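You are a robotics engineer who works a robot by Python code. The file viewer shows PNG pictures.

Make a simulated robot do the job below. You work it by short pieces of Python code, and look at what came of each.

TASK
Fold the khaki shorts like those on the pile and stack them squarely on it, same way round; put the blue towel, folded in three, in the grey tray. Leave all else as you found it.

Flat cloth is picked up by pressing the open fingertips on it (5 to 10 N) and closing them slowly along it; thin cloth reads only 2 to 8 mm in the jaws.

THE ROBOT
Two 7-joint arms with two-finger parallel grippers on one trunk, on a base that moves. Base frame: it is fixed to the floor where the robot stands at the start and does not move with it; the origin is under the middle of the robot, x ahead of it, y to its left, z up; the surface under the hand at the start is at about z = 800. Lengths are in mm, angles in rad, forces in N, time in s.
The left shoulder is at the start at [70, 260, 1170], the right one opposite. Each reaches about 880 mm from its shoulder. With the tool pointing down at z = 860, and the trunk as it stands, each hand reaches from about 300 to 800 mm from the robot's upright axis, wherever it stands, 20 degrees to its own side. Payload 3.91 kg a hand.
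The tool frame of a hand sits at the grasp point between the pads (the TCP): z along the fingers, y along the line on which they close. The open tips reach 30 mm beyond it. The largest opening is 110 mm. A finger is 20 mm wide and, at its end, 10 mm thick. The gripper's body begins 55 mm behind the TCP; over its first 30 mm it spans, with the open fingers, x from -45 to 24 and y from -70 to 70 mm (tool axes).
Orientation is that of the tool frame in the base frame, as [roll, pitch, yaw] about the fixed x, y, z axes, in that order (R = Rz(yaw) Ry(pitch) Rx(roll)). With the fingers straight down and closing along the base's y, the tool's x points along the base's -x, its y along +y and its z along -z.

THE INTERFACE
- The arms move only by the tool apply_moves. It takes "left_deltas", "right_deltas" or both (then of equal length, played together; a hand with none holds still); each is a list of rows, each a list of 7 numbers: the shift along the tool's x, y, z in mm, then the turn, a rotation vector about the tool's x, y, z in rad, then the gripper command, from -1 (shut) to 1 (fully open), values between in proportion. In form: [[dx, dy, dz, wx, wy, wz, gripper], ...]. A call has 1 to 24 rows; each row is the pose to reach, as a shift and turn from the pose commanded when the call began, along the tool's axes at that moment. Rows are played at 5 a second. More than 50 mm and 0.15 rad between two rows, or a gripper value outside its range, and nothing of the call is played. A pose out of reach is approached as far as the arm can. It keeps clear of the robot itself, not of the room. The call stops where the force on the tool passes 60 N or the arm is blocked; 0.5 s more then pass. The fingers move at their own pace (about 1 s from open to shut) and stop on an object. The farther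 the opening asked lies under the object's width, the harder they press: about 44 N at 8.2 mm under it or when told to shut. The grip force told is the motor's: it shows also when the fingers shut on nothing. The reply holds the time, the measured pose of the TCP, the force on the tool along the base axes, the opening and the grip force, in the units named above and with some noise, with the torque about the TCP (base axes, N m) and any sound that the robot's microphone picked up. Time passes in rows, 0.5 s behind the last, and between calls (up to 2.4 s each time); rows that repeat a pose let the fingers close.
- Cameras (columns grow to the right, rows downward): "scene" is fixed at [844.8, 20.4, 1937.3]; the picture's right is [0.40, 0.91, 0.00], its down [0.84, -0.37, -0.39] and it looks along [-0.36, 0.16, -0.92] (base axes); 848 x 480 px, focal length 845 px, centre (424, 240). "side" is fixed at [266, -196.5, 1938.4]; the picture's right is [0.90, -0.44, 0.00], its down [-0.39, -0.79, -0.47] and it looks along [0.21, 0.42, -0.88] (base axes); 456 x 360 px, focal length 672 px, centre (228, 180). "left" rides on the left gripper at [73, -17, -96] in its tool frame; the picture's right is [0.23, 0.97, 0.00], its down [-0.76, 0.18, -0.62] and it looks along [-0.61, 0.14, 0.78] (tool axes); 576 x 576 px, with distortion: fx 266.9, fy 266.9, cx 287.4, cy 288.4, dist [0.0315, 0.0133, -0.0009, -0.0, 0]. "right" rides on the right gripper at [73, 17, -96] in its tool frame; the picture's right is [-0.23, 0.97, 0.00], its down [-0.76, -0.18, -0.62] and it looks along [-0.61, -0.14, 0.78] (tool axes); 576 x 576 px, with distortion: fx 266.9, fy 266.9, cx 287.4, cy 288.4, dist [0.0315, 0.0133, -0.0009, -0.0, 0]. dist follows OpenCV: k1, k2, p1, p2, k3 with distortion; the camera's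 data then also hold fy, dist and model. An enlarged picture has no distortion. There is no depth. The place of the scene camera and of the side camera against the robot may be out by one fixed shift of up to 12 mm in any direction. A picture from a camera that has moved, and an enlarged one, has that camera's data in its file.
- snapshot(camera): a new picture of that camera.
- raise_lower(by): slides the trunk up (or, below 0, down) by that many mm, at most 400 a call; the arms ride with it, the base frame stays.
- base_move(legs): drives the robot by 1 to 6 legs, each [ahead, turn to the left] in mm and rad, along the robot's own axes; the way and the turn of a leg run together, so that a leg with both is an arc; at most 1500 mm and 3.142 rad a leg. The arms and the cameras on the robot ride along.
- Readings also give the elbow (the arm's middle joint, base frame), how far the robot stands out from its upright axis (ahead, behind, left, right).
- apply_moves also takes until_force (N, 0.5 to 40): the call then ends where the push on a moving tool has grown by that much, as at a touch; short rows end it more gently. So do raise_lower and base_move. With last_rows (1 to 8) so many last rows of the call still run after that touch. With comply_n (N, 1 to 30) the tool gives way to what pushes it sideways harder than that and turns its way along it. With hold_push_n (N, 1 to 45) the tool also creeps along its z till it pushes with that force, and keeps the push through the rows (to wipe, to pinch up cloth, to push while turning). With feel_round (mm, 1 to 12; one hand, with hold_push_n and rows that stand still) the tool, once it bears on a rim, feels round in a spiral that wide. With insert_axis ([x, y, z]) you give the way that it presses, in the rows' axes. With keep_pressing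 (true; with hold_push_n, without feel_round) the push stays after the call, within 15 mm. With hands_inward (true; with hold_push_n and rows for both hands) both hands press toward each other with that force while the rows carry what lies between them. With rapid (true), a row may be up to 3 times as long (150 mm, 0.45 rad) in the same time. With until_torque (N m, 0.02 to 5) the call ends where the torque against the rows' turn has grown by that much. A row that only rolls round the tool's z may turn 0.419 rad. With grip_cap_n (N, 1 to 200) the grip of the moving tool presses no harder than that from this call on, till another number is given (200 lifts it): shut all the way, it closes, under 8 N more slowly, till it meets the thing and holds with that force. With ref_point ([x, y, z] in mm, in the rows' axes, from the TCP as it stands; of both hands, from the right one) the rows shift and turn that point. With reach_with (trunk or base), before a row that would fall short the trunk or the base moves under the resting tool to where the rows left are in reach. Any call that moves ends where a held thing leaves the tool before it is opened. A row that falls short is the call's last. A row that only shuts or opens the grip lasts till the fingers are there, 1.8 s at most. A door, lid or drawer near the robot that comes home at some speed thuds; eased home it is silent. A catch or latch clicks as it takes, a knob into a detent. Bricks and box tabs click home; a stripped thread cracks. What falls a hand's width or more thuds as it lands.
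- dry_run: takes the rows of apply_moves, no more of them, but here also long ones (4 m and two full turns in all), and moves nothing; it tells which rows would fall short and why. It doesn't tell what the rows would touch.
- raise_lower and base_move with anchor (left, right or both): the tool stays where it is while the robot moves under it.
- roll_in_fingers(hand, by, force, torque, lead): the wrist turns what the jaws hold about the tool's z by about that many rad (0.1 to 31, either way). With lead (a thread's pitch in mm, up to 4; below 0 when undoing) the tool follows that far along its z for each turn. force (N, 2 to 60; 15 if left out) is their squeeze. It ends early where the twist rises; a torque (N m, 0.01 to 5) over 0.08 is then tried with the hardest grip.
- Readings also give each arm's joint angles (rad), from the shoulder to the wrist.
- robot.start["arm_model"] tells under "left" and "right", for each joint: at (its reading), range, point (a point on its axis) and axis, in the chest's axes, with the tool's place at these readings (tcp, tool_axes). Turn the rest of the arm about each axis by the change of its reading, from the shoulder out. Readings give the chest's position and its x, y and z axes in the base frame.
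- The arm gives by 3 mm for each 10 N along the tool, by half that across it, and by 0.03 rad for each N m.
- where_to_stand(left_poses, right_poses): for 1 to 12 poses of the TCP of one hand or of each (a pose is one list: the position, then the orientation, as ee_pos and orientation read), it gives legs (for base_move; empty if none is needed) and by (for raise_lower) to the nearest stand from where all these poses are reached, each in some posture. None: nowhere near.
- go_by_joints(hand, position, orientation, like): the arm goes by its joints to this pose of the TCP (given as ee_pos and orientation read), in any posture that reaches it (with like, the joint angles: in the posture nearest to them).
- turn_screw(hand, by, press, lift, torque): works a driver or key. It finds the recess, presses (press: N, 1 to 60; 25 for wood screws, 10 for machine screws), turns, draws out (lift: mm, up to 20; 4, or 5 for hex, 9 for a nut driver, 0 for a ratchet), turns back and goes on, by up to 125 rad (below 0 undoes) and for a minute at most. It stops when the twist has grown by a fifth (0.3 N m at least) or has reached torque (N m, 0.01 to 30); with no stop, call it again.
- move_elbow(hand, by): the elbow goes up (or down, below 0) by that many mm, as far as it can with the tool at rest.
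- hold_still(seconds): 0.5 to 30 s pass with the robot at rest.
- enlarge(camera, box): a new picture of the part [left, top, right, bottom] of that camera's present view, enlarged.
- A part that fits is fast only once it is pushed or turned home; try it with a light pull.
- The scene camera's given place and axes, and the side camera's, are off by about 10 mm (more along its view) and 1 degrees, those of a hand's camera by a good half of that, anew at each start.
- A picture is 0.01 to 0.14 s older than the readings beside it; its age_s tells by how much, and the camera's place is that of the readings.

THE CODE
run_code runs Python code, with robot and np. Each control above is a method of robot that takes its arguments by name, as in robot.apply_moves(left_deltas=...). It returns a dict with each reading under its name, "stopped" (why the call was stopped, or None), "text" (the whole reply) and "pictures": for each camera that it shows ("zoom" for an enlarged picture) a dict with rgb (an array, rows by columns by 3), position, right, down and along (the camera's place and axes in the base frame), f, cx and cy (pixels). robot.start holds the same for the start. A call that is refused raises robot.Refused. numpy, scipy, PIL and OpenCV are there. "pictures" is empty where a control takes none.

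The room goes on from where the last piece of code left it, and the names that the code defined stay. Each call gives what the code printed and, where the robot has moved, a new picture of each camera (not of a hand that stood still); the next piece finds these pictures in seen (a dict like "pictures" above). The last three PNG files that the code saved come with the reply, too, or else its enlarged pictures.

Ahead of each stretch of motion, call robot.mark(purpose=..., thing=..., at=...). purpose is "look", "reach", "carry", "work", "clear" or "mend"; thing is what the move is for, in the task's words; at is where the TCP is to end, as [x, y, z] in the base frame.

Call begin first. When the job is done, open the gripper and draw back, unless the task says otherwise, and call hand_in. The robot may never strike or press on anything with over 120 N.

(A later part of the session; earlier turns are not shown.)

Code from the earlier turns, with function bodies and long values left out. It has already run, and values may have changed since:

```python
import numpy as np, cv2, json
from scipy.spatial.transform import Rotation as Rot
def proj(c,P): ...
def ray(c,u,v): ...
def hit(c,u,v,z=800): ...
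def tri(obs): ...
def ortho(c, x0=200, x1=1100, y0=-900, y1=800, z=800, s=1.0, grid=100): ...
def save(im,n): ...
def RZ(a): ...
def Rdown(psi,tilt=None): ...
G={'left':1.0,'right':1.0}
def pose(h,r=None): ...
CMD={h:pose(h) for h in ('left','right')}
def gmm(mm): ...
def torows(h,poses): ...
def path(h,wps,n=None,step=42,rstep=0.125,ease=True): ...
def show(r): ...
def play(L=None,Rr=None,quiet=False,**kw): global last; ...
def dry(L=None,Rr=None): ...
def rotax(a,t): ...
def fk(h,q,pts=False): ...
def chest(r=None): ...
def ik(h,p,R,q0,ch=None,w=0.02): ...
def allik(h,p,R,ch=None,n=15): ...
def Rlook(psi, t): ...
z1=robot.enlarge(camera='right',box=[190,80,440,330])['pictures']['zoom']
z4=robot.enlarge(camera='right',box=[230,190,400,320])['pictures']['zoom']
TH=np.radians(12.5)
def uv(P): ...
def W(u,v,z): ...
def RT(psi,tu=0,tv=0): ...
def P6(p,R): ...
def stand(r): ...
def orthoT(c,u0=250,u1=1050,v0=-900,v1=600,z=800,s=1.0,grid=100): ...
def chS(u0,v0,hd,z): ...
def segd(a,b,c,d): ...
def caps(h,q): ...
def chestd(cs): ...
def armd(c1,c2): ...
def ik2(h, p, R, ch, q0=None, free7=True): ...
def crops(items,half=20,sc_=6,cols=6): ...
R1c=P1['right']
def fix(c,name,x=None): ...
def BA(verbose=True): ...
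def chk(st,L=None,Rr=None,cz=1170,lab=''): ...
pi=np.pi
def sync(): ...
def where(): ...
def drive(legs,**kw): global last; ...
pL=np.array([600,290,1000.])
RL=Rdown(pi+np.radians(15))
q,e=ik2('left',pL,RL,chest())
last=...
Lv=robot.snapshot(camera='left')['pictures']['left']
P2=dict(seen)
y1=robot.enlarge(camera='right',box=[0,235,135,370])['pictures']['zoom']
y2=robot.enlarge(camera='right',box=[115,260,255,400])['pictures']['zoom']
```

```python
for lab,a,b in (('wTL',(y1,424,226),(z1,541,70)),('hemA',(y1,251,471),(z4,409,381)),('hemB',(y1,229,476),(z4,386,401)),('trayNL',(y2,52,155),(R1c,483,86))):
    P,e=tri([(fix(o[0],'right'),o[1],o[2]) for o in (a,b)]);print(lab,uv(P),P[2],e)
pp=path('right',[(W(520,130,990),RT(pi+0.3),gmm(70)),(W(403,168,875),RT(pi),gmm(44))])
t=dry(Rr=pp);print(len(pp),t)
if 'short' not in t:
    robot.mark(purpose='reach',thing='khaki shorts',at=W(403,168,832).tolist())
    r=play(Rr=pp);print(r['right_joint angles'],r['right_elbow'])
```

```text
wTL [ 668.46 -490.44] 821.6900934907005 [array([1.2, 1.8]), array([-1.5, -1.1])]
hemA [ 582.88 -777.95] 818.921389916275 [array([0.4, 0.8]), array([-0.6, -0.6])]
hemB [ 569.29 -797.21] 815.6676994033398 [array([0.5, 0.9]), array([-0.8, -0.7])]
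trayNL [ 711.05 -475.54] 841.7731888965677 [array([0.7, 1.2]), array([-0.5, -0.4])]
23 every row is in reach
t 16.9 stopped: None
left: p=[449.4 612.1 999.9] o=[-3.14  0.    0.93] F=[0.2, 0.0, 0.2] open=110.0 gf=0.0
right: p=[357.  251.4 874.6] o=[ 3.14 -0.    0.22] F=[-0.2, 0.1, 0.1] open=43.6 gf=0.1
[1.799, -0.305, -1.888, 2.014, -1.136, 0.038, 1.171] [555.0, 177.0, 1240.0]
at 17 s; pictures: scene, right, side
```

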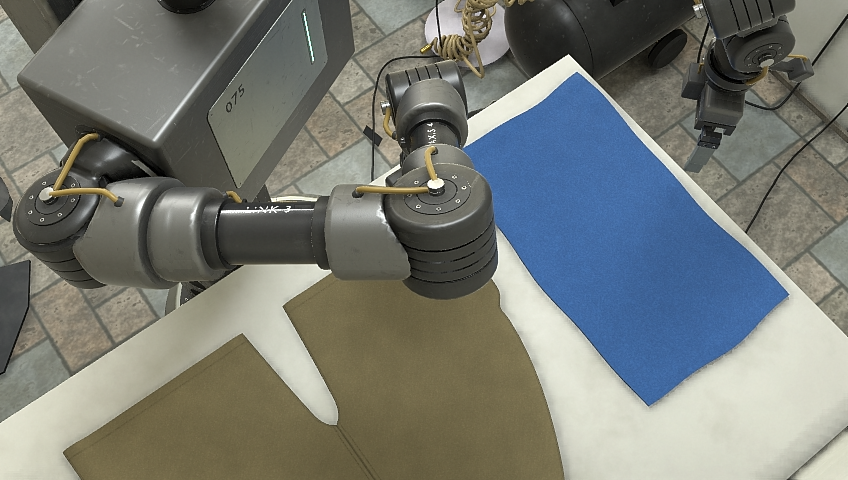

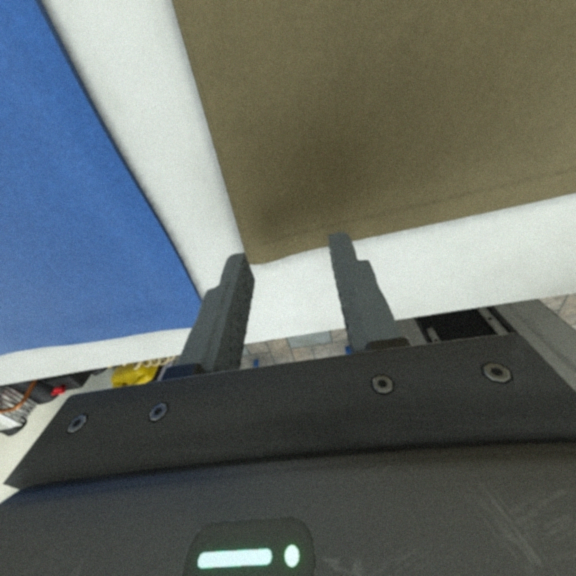

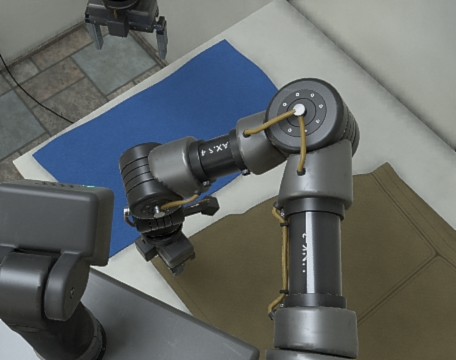

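```python
def foot(im,h,u1,v1,s,op=None,P=None):
    p,R=pose(h); op=op or last[h+'_opening']
    if P is not None: p=P
    for sy in (-1,1):
        c=[uv(p+R@np.array([x,sy*(op/2+y),30])) for x,y in ((-10,0),(10,0),(10,9),(-10,9))]
        cv2.polylines(im,[np.array([[(v1-b)*s,(u1-a)*s] for a,b in c],np.int32)],True,(0,255,0),1)
    return im
def near(h,c=None,half=100,z=804,s=3):
    c=c or seen[h];u,v=uv(pose(h)[0])
    return foot(orthoT(fix(c,h),u-half,u+half,v-half,v+half,z=z,s=s,grid=20),h,u+half,v+half,s)
save(near('right'),'a.png')
```

```text
at 17 s; pictures: a.png
```

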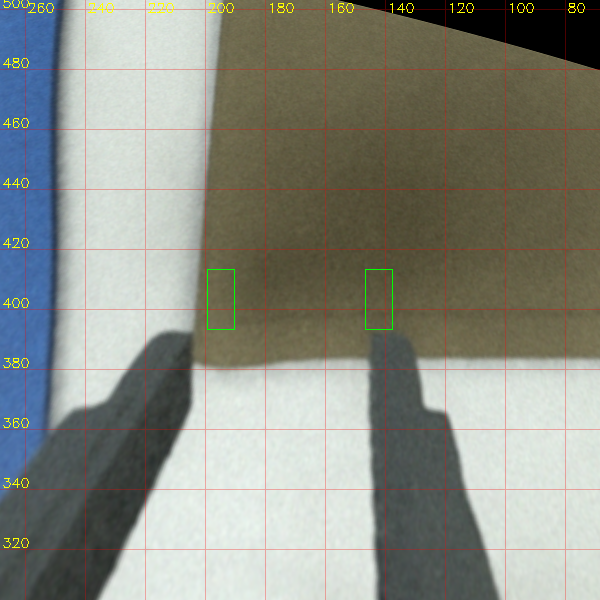

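```python
def touch(h,p,zlow,zfast,f=4):
    R=CMD[h][1];g=G[h];key='L' if h=='left' else 'Rr'
    p=np.array(p,float)
    if CMD[h][0][2]>zfast+1:
        a=p.copy();a[2]=zfast
        play(**{key:path(h,[(a,R,g)],step=25)},quiet=True)
    zs=np.arange(zfast-3,zlow-1,-3)
    return play(**{key:[(np.array([p[0],p[1],z]),R,g) for z in zs]},until_force=f)
def pinch(hs,f=7,n=8,**kw):
    a={}
    for h in hs:
        p,R=CMD[h];g=G[h]
        a['L' if h=='left' else 'Rr']=[(p,R,g)]*2+[(p,R,x) for x in np.linspace(g,-1,n+1)[1:]]+[(p,R,-1)]*2
    return play(**a,hold_push_n=f,**kw)
r=touch('right',W(403,170,0),822,843);print(r['text'][:200])
if r['stopped']:
    r=pinch(['right']);print(r['text'])
```

```text
t 19.3 stopped: stopped in row 5 (right hand): the force on the tool changed by as much as was asked; the commanded pose now lies on the row's line, as far along as the tool got
left: p=[449.4 612.1 999.6] o=[-3.14  0.    0.93] F=[0.1, -0.2, 0.0] open=110.0 gf=0.0
right: p=[356.8 253.4 832.9] o=[ 3.14 -0.    0.22] F=[0.3, -0.3, 2.0] open=43.6 gf=0.1
clock: 19.3
left_ee_pos: [449.4, 612.1, 999.6]
left_orientation: [-3.142, 0.002, 0.925]
left_ft_force: [0.1, -0.2, 0.0]
left_ft_torque: [0.01, 0.0, 0.01]
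left_opening: 110.0
left_grasp_force: 0.0
left
t 28.1 stopped: None
left: p=[ 449.3  611.8 1000.1] o=[-3.14  0.    0.93] F=[0.1, -0.4, 0.2] open=110.0 gf=0.1
right: p=[357.3 253.  832.4] o=[-3.14  0.    0.22] F=[0.6, -0.4, 10.1] open=6.8 gf=9.9
clock: 28.1
left_ee_pos: [449.3, 611.8, 1000.1]
left_orientation: [-3.142, 0.0, 0.925]
left_ft_force: [0.1, -0.4, 0.2]
left_mean force: [0.29, -0.31, 0.18]
left_ft_torque: [0.04, 0.0, 0.01]
left_opening: 110.0
left_grasp_force: 0.1
left_joint angles: [2.053, 0.456, -2.21, 1.438, -1.218, 0.478, -0.38]
left_elbow: [213.0, 572.0, 1316.0]
right_ee_pos: [357.3, 253.0, 832.4]
right_orientation: [-3.14, 0.002, 0.218]
right_ft_force: [0.6, -0.4, 10.1]
right_mean force: [0.52, -0.27, 6.79]
right_ft_torque: [-0.08, 0.01, 0.02]
right_opening: 6.8
right_grasp_force: 9.9
right_joint angles: [1.7, -0.321, -1.97, 1.958, -1.114, -0.049, 1.119]
right_elbow: [555.0, 182.0, 1203.0]
right joints allow a turn about the tool's z of: [1.92, -4.189]
trunk travel left (down, up): [-680.0, 260.0]
robot x, y, heading: [157.2, 10.3, 0.666]
stands out: [690.0, 280.0, 490.0, 330.0]
chest position: [155.7, 13.6, 1169.8]
chest axes: [[0.7873, 0.6166, 0.0002], [-0.6166, 0.7873, -0.0001], [-0.0002, -0.0001, 1.0]]
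at 28 s; pictures: scene, right, side
```

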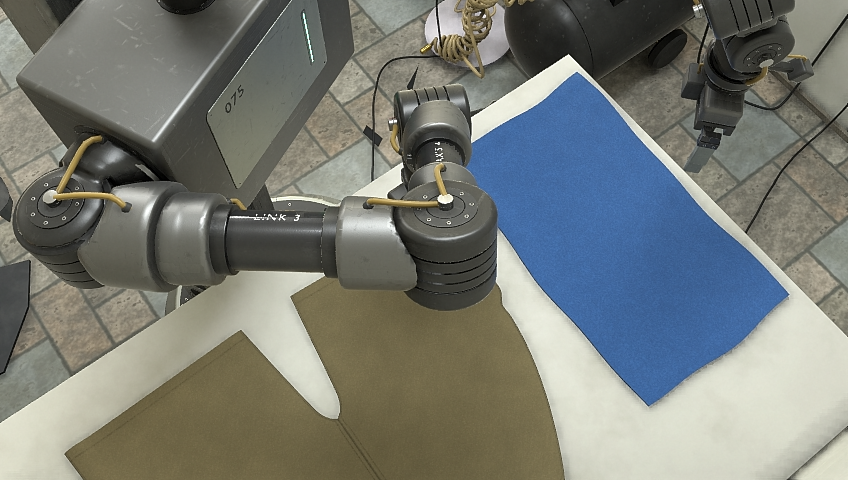

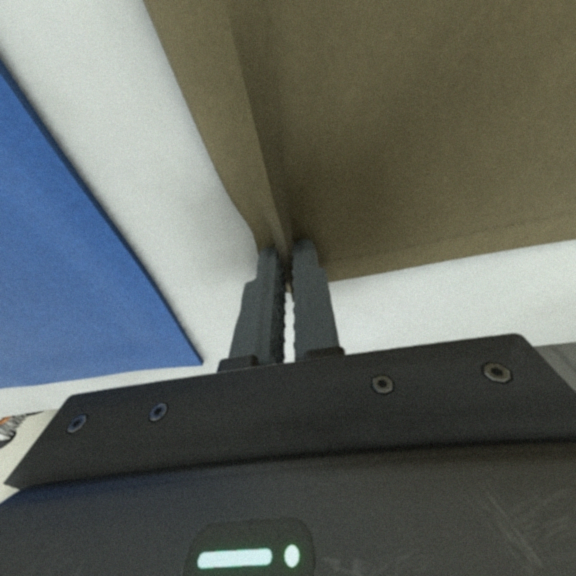

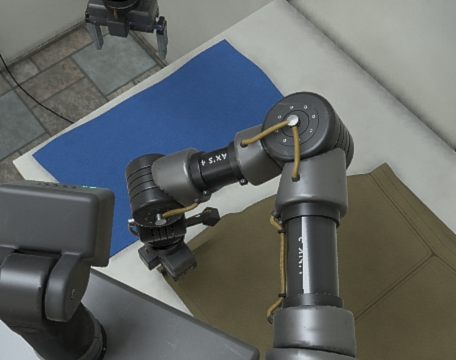

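```python
zz=robot.enlarge(camera='right',box=[235,210,345,320])['pictures']['zoom']
a=orthoT(fix(seen['scene'],'scene'),300,950,-500,300,z=803,s=0.9,grid=50);b=orthoT(fix(seen['side'],'side'),300,950,-500,300,z=803,s=0.9,grid=50)
save(np.hstack([a,b]),'a.png');save(zz['rgb'],'b.png')
```

```text
at 28 s; pictures: a.png, b.png
```

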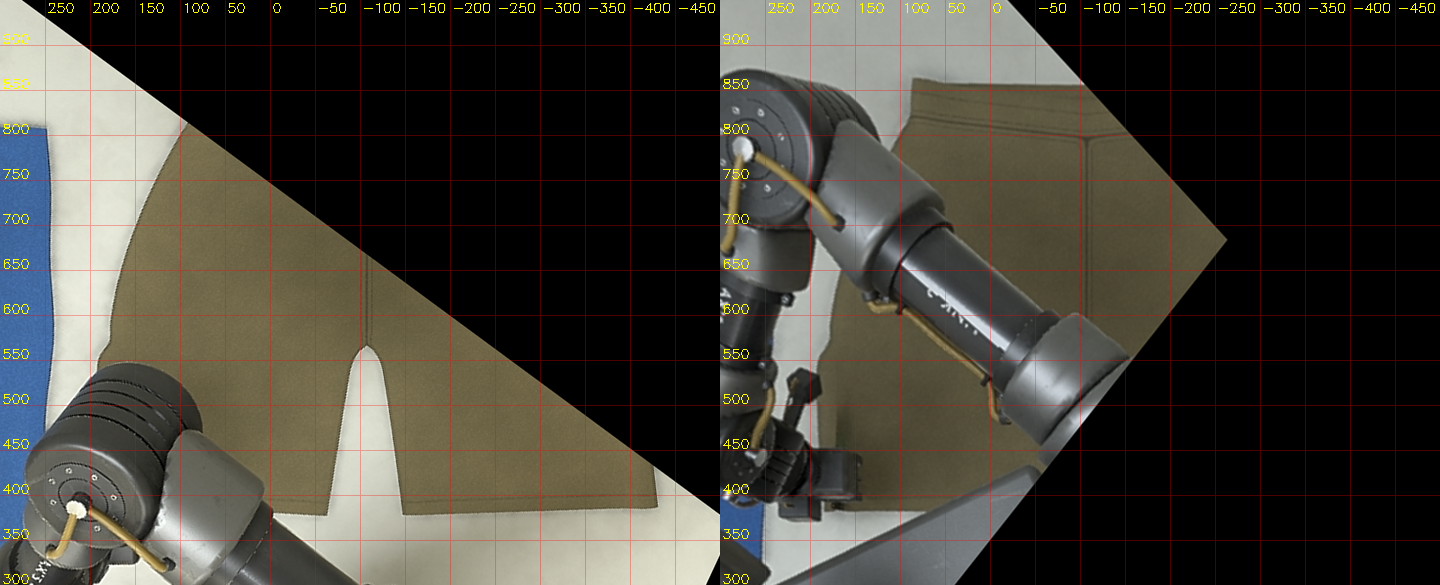

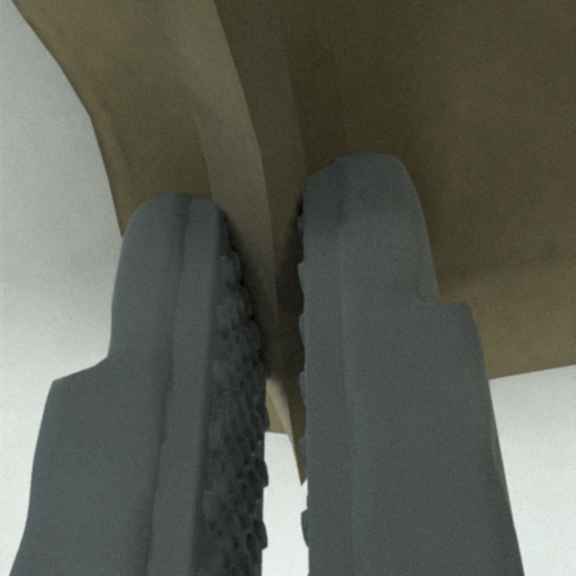

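```python
robot.mark(purpose='work',thing='khaki shorts',at=W(468,-42,955).tolist())
pp=path('right',[(W(405,166,865),RT(pi+0.05),-1),(W(425,138,955),RT(pi+0.25),-1)],step=22)
t=dry(Rr=pp);print(len(pp),t)
r=play(Rr=pp)
A1=robot.snapshot(camera='side')['pictures']['side'];A2=r['pictures']['right']
save(A2['rgb'],'a.png');save(A1['rgb'],'b.png')
if not r['stopped'] and r['right_opening']>1.5:
    drive([[0,np.radians(-34)]])
```

```text
7 every row is in reach
t 30.0 stopped: None
left: p=[ 449.5  611.7 1000.3] o=[-3.14  0.    0.93] F=[0.1, 0.0, 0.3] open=110.0 gf=0.1
right: p=[384.9 226.7 952.5] o=[3.14 0.   0.47] F=[0.5, -0.2, -0.7] open=6.0 gf=6.6
Traceback (most recent call last):
  File "code24", line 6, in <module>
    A1=robot.snapshot(camera='side')['pictures']['side'];A2=r['pictures']['right']
                                                            ~~~~~~~~~~~~~^^^^^^^^^
KeyError: 'right'
at 30 s; pictures: scene, right, side
```

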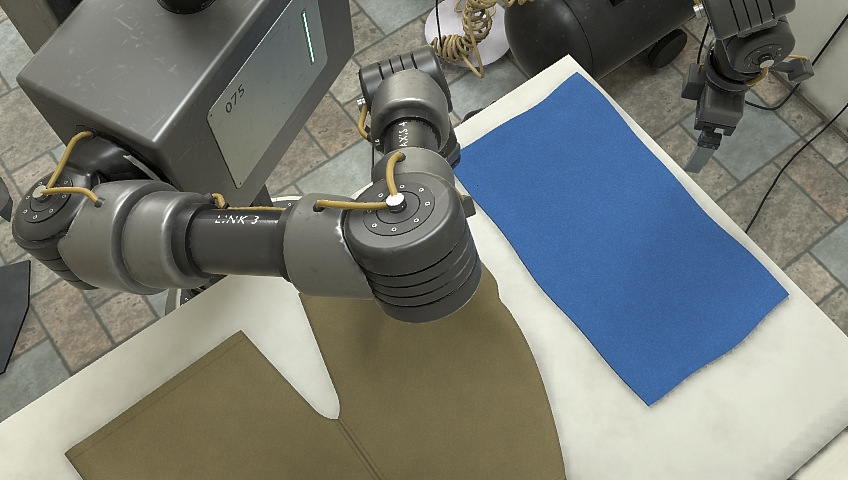

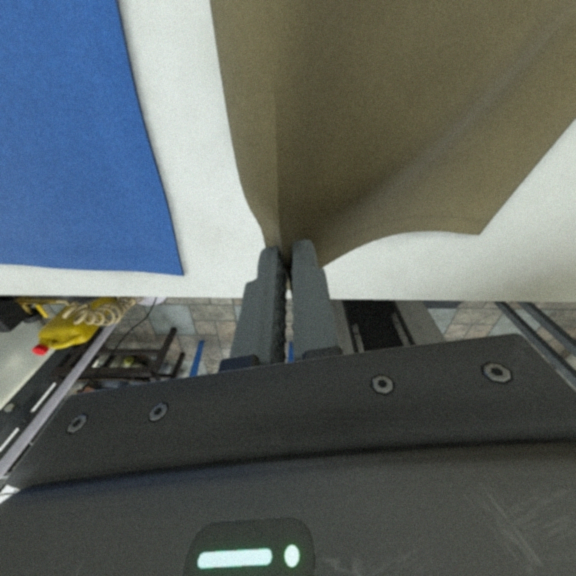

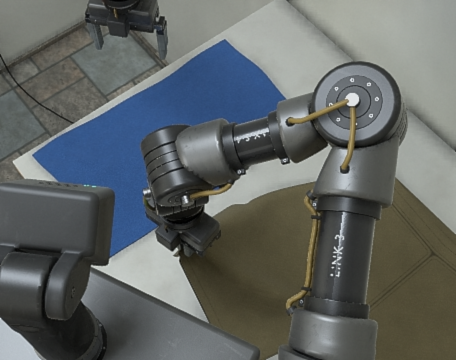

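```python
r=drive([[0,np.radians(-34)]])
```

```text
t 32.7 stopped: None
left: p=[729.1 354.2 999.7] o=[3.14 0.   0.35] F=[0.0, -0.1, -0.1] open=110.0 gf=0.0
right: p=[463.9  67.2 952.7] o=[ 3.14 -0.01 -0.11] F=[0.3, -0.1, -0.5] open=6.0 gf=6.7
stand [153.6 -22.   -7.5] [156.4, 13.4, 1170.4] [690.0, 280.0, 490.0, 330.0]
at 33 s; pictures: scene, right, left, side
```

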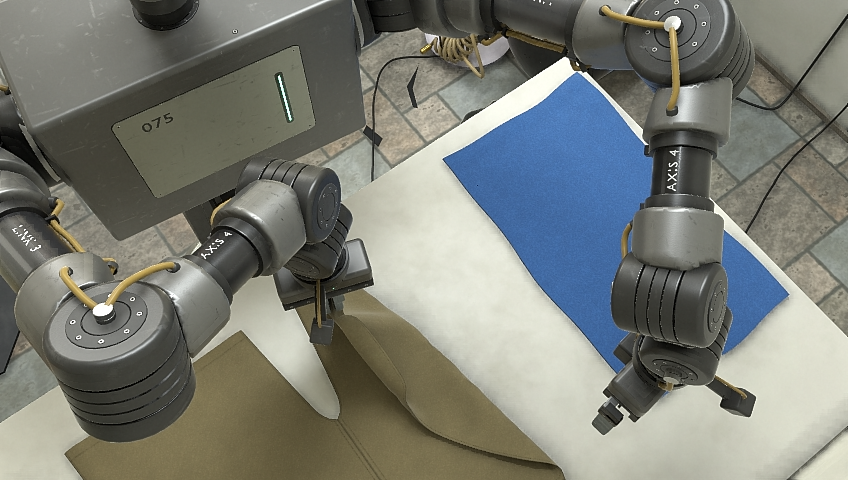

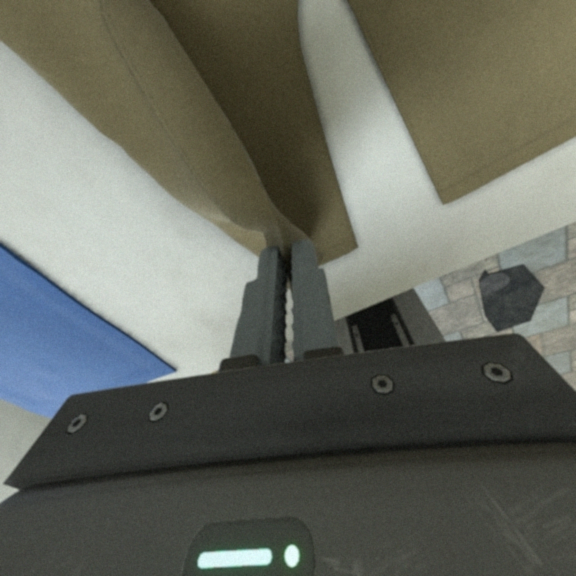

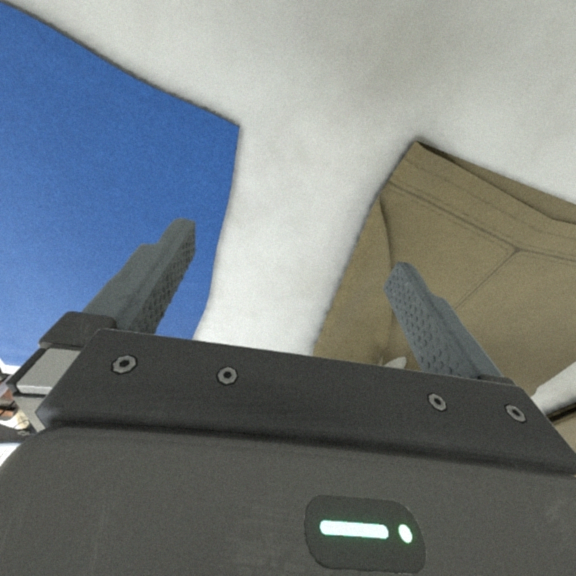

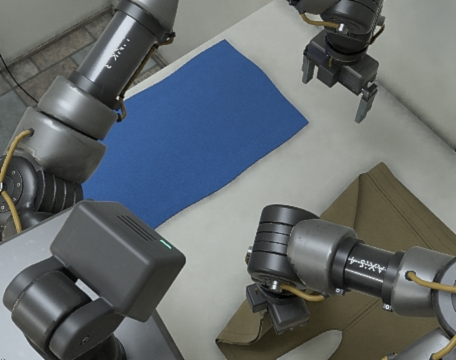

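```python
P3=dict(seen)
zl=robot.enlarge(camera='left',box=[350,120,520,290])['pictures']['zoom']
zs=robot.enlarge(camera='side',box=[320,145,456,255])['pictures']['zoom']
save(zl['rgb'],'a.png');save(zs['rgb'],'b.png')
a=orthoT(fix(seen['left'],'left'),650,950,-150,200,z=804,s=2,grid=50);b=orthoT(fix(seen['side'],'side'),650,950,-150,200,z=804,s=2,grid=50)
save(np.hstack([a,b]),'c.png')
```

```text
at 33 s; pictures: a.png, b.png, c.png
```

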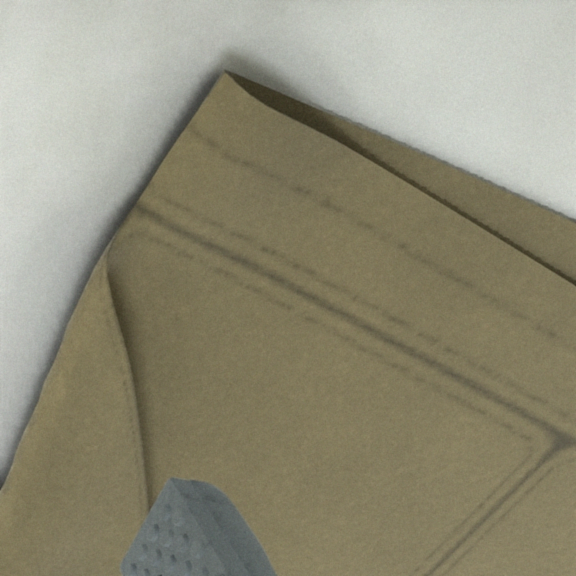

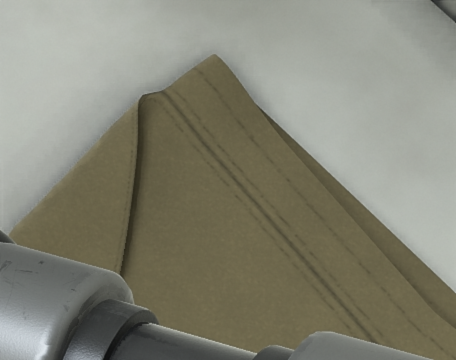

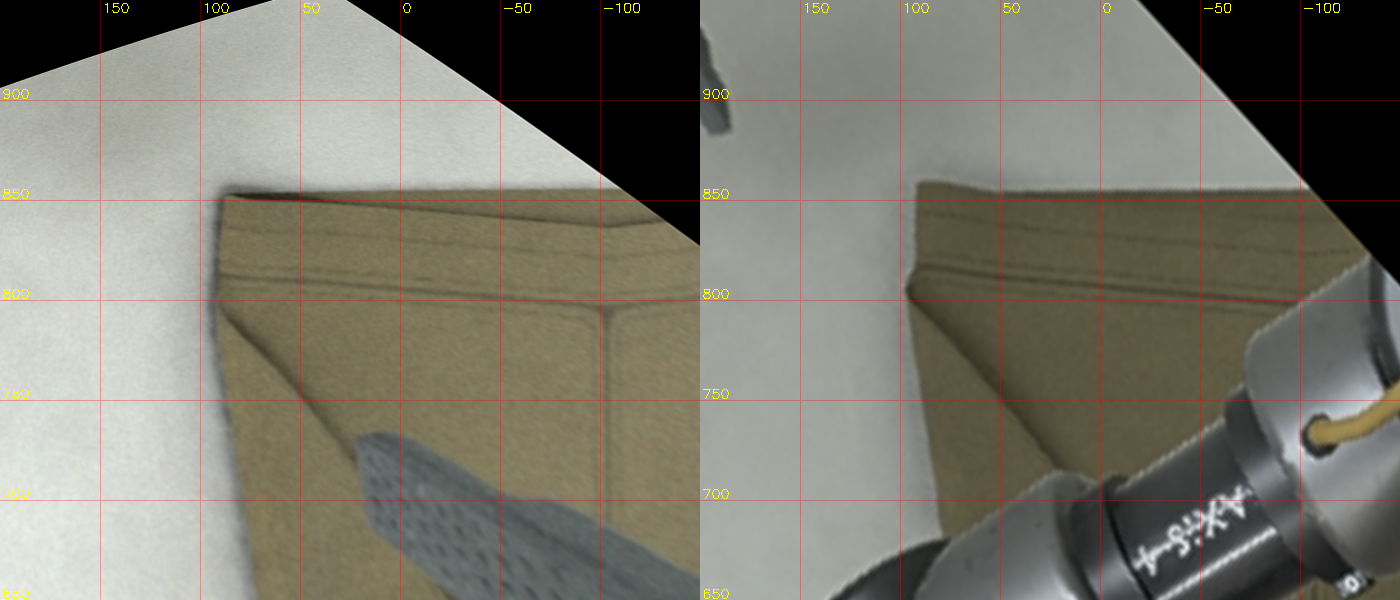

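```python
pp=path('left',[(W(830,75,900),RT(pi),gmm(46)),(W(833,58,848),RT(pi),gmm(44))],step=36)
t=dry(L=pp+[(W(833,58,830),RT(pi),gmm(44))]);print(len(pp),t)
if 'short' not in t:
    robot.mark(purpose='reach',thing='khaki shorts',at=W(833,58,832).tolist())
    r=play(L=pp);print(r['left_joint angles'])
    c=robot.snapshot(camera='left')['pictures']['left'];save(near('left',c,z=808),'a.png')
```

```text
7 every row is in reach
t 34.8 stopped: None
left: p=[800.1 237.8 847.8] o=[-3.14 -0.    0.22] F=[0.0, -0.1, 0.0] open=42.8 gf=0.0
right: p=[463.7  67.8 952.7] o=[ 3.14 -0.01 -0.11] F=[0.1, 0.1, -0.5] open=6.0 gf=6.3
[1.672, 0.073, -2.232, 0.918, -1.086, 0.461, -0.513]
at 35 s; pictures: scene, left, side, a.png
```

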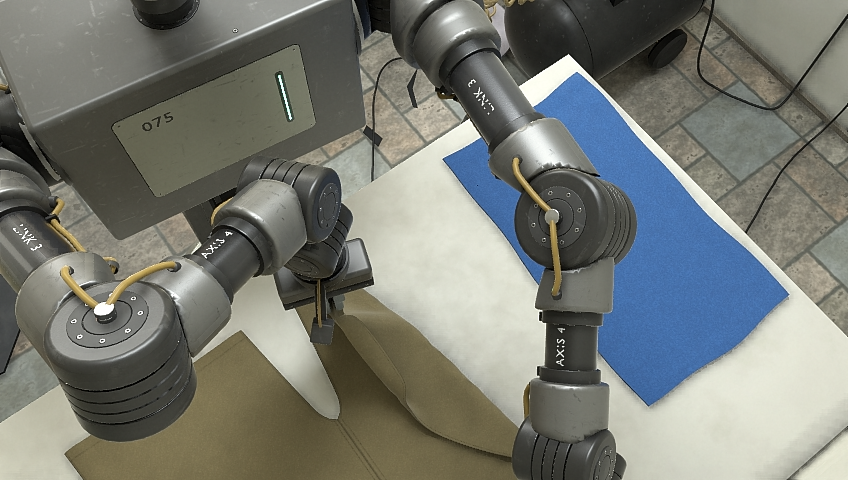

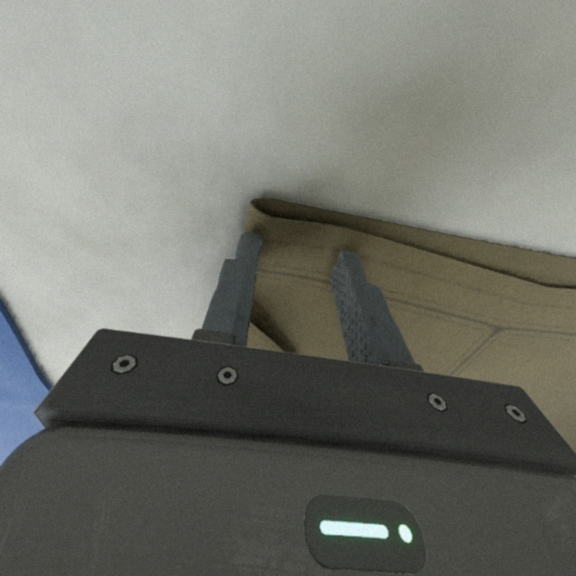

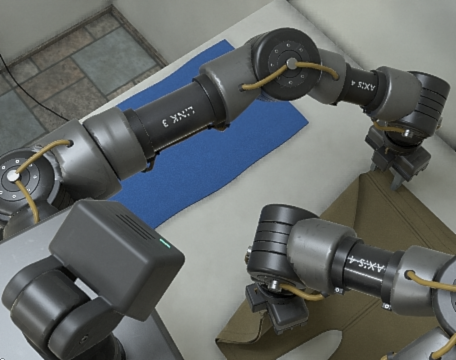

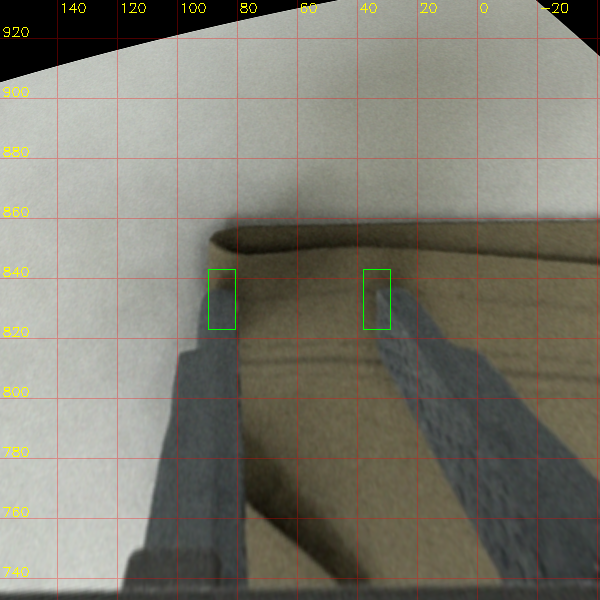

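```python
r=touch('left',W(834,57,0),824,843)
if r['stopped']:
    r=pinch(['left'],n=6)
    zz=robot.enlarge(camera='left',box=[220,170,370,320])['pictures']['zoom']
```

```text
t 37.0 stopped: stopped in row 5 (left hand): the force on the tool changed by as much as was asked; the commanded pose now lies on the row's line, as far along as the tool got
left: p=[802.  236.9 835. ] o=[-3.14 -0.    0.22] F=[0.2, -0.2, 1.8] open=42.8 gf=0.1
right: p=[463.3  67.5 952.8] o=[ 3.14 -0.01 -0.11] F=[0.2, -0.1, -0.3] open=6.0 gf=5.7
t 39.3 stopped: None
left: p=[801.2 235.9 835.2] o=[3.14 0.   0.22] F=[-1.7, -0.9, 7.2] open=5.6 gf=33.1
right: p=[463.   67.3 953. ] o=[ 3.14 -0.01 -0.11] F=[0.3, -0.4, -0.3] open=6.0 gf=5.5
at 39 s; pictures: scene, left, side, 094_zoom.png
```

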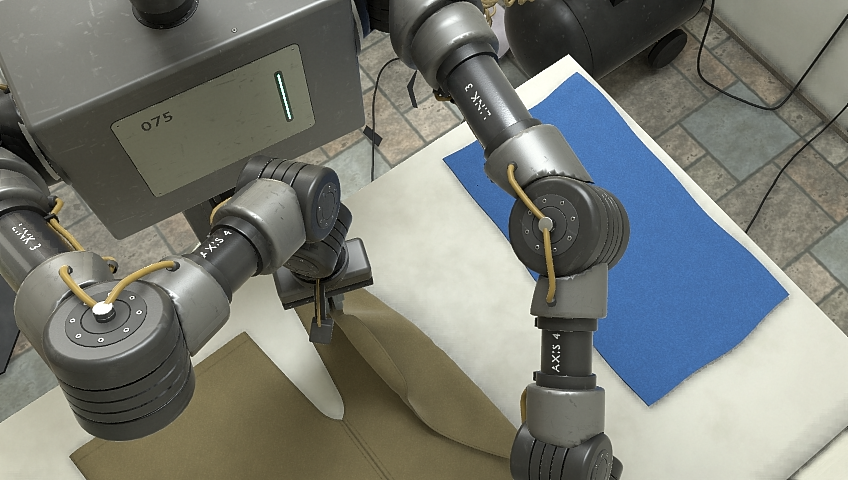

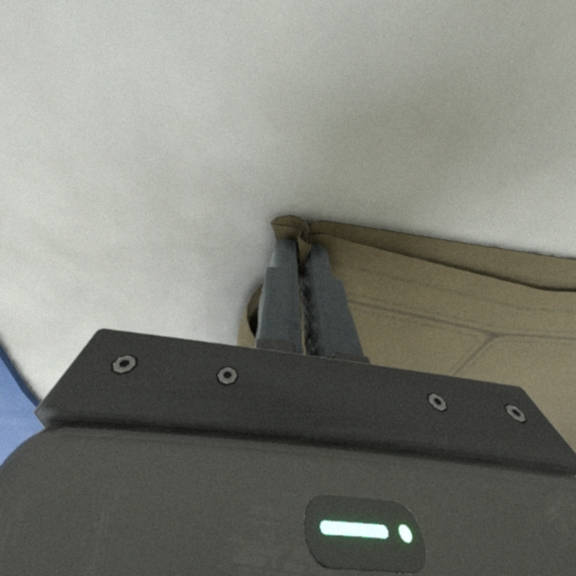

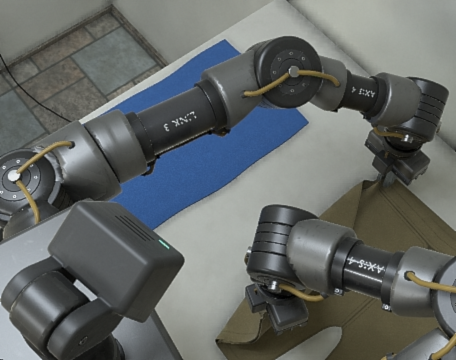

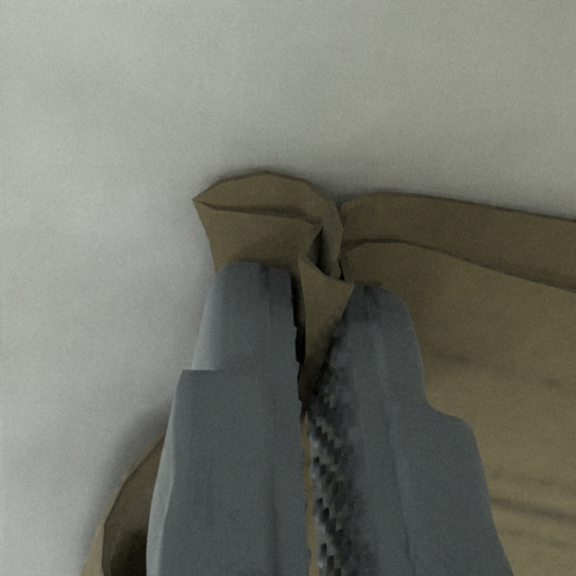

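```python
a=orthoT(fix(seen['scene'],'scene'),300,950,-500,300,z=803,s=0.9,grid=50);b=orthoT(fix(seen['side'],'side'),300,950,-500,300,z=803,s=0.9,grid=50)
save(np.hstack([a,b]),'a.png')
c=fix(seen['scene'],'scene')
save(crops([(c,(343,421),'cr'),(c,(246,331),'ri'),(c,(69,456),'ro')],half=20,sc_=8,cols=3),'b.png')
for q in ((343,421),(246,331),(69,456)): print(uv(hit(c,*q,803)))
print(uv(hit(fix(seen['left'],'left'),497,335,804)),uv(pose('left')[0]),uv(pose('right')[0]))
```

```text
[ 574.48 -102.53]
[ 385.35 -141.97]
[ 394.43 -426.37]
[800.47 -94.28] [833.27  56.9 ] [466.59 -34.51]
at 39 s; pictures: a.png, b.png
```

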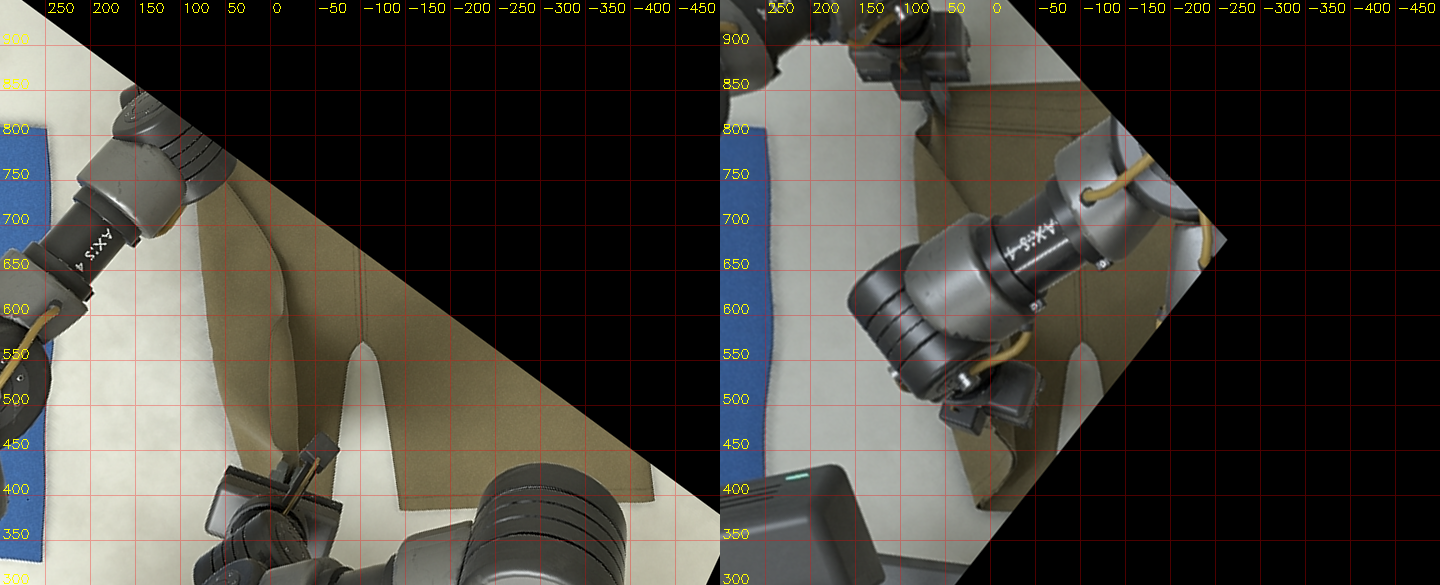

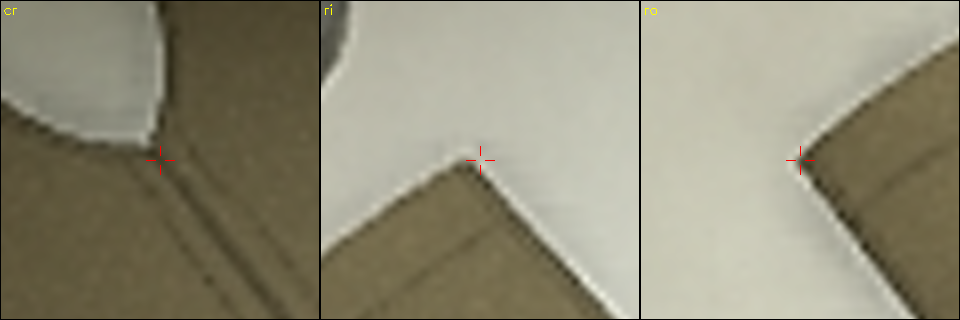

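```python
robot.mark(purpose='work',thing='khaki shorts',at=W(848,-240,842).tolist())
pl_=path('left',[(W(835,48,865),RT(pi+0.05),-1),(W(838,15,902),RT(pi+0.17,0.1),-1)],n=7)
pr_=path('right',[(W(455,-105,1015),RT(pi+0.17),-1)],n=7)
t=dry(L=pl_,Rr=pr_);print(t)
if 'short' not in t:
    r=play(L=pl_,Rr=pr_)
    if not r['stopped'] and min(r['left_opening'],r['right_opening'])>2:
        drive([[25,np.radians(-19)]]);print(uv(pose('left')[0]),uv(pose('right')[0]))
```

```text
every row is in reach
t 41.2 stopped: None
left: p=[815.5 196.7 898.9] o=[ 3.12 -0.1   0.39] F=[-0.8, -0.9, -0.3] open=5.2 gf=30.7
right: p=[ 466.8   -3.8 1014.9] o=[-3.14  0.    0.39] F=[0.2, 0.4, -0.8] open=6.0 gf=6.1
t 43.2 stopped: None
left: p=[863.7 -31.6 898.9] o=[ 3.12 -0.1   0.05] F=[-0.8, -0.3, 0.3] open=5.2 gf=30.9
right: p=[ 468.5 -107.2 1015. ] o=[-3.14  0.    0.05] F=[0.5, -0.6, -0.9] open=6.0 gf=5.7
stand [179.4 -27.3 -26.4] [180.8, 11.1, 1171.2] [750.0, 280.0, 330.0, 330.0]
[ 836.39 -217.79] [ 434.19 -206.06]
at 43 s; pictures: scene, right, left, side
```

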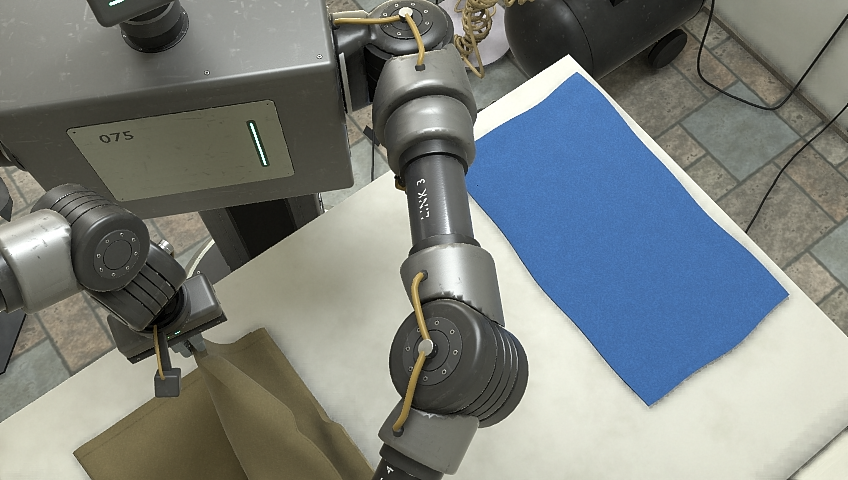

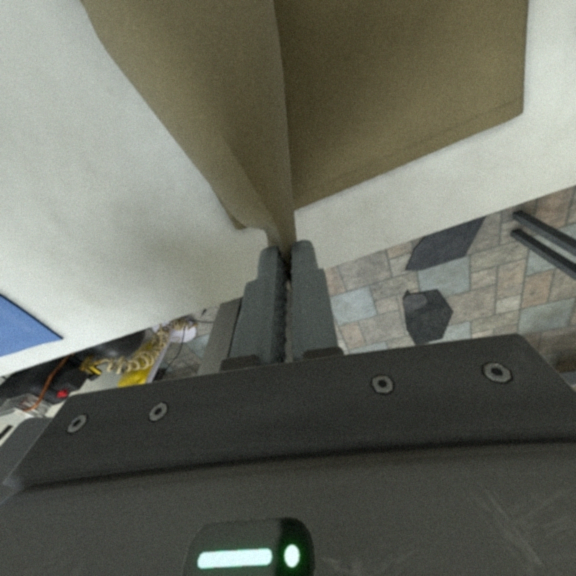

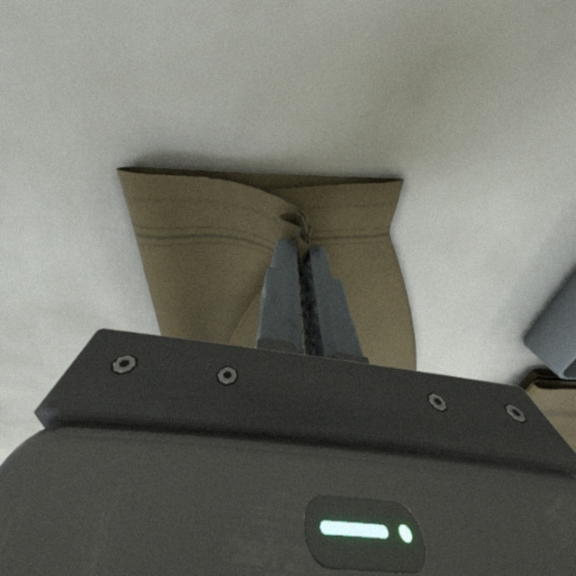

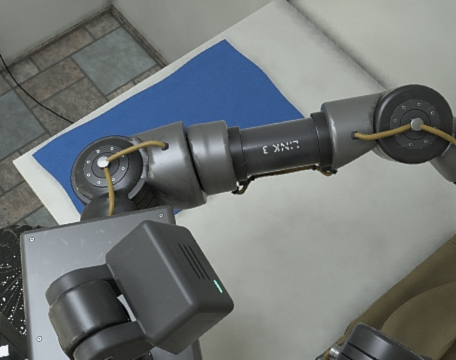

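```python
a=orthoT(fix(seen['left'],'left'),650,950,-400,0,z=804,s=1.6,grid=50);b=orthoT(fix(seen['right'],'right'),300,600,-480,0,z=803,s=1.6,grid=50)
save(np.hstack([a,b]),'a.png')
save(orthoT(fix(seen['scene'],'scene'),300,750,-480,50,z=803,s=1.5,grid=50),'b.png')
print(uv(hit(fix(seen['left'],'left'),403,179,804)),uv(hit(fix(seen['left'],'left'),117,168,806)),uv(hit(fix(seen['right'],'right'),523,113,803)),uv(hit(fix(seen['scene'],'scene'),73,452,803)))
```

```text
[ 868.99 -295.07] [ 866.11 -102.18] [ 391.42 -419.51] [ 392.82 -419.6 ]
at 43 s; pictures: a.png, b.png
```

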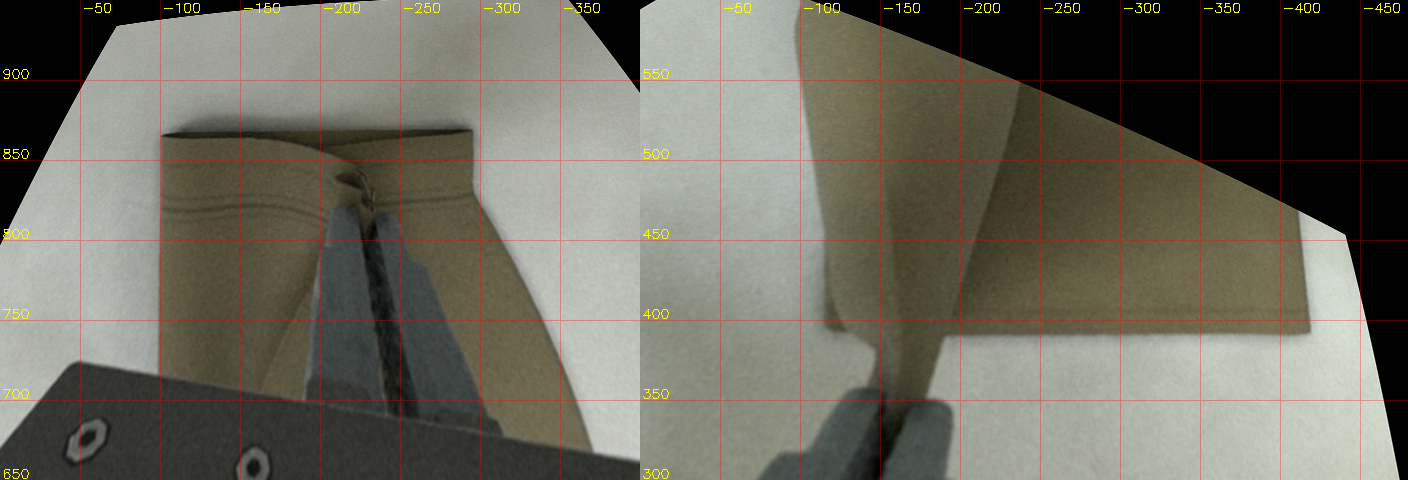

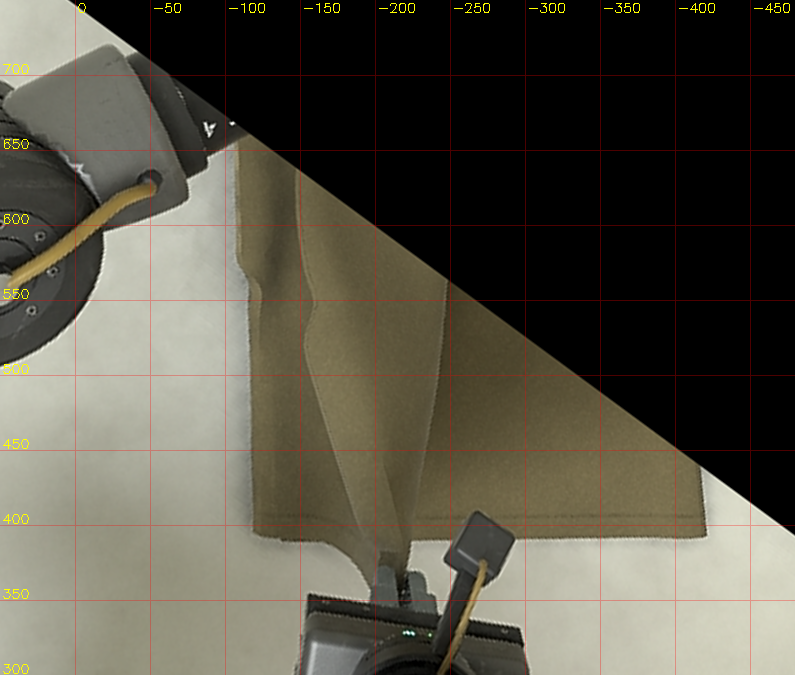

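```python
q1=robot.enlarge(camera='scene',box=[150,310,400,480])['pictures']['zoom']
q2=robot.enlarge(camera='right',box=[60,0,380,300])['pictures']['zoom']
q3=robot.enlarge(camera='side',box=[330,240,456,360])['pictures']['zoom']
```

```text
at 44 s; pictures: 100_zoom.png, 101_zoom.png, 102_zoom.png
```

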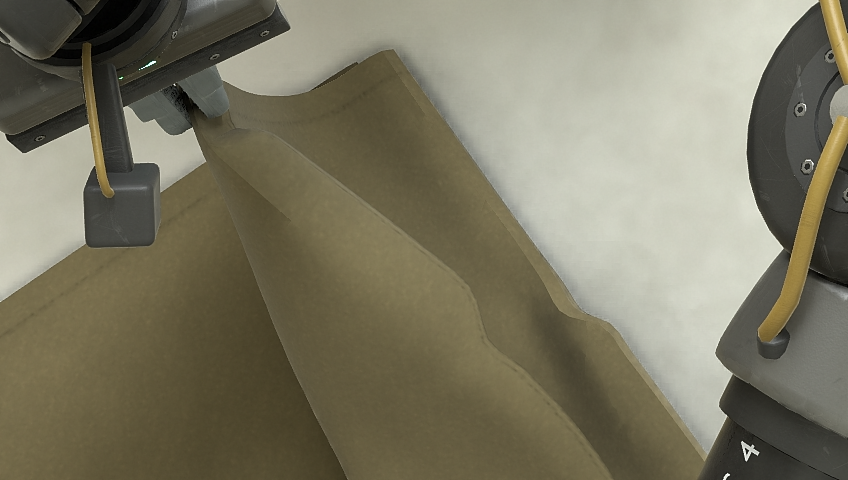

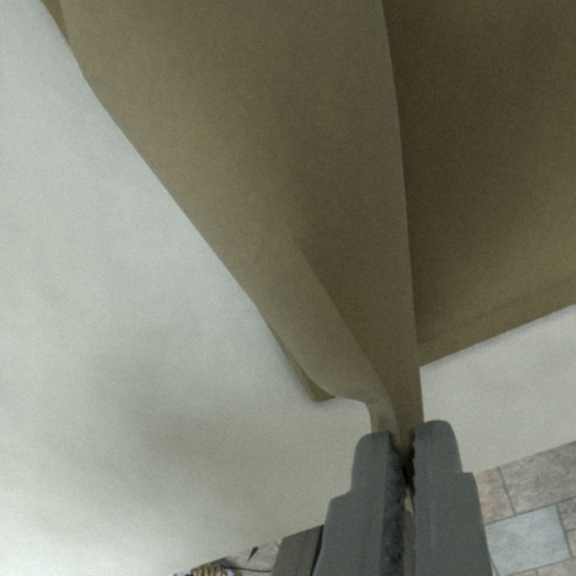

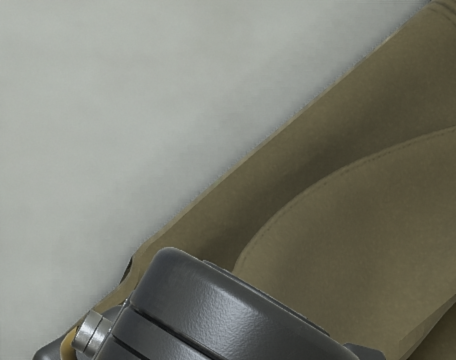

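```python
def tip(u,v,z,R): return W(u,v,z)-R[:,2]*30
RfE=RT(pi,0.22,0.15);RnE=RT(pi,0,0.5)
pl_=path('left',[(tip(846,-232,850,RT(pi-0.05,0.18,0.1)),RT(pi-0.05,0.18,0.1),-1),(tip(847,-242,815,RfE),RfE,-1)],n=11)
pr_=path('right',[(tip(420,-300,935,RT(pi,0,0.3)),RT(pi,0,0.3),-1),(tip(413,-352,860,RnE),RnE,-1),(tip(412,-365,819,RnE),RnE,-1)],n=11)
t=dry(L=pl_,Rr=pr_);print(t)
if 'short' not in t:
    r=play(L=pl_,Rr=pr_);print(r['left_joint angles'],r['right_joint angles'])
```

```text
every row is in reach
t 46.4 stopped: None
left: p=[872.8 -58.1 845.5] o=[-2.99 -0.22  0.2 ] F=[-2.1, -0.9, 2.9] open=5.2 gf=31.1
right: p=[ 483.9 -280.8  845.4] o=[-2.64 -0.    0.22] F=[1.2, 0.8, 0.3] open=5.8 gf=5.1
[1.545, -0.325, -2.534, 0.403, -1.182, 0.59, -0.222] [1.506, 0.88, -1.85, 2.187, -0.96, 0.124, -0.77]
at 47 s; pictures: scene, right, left, side
```

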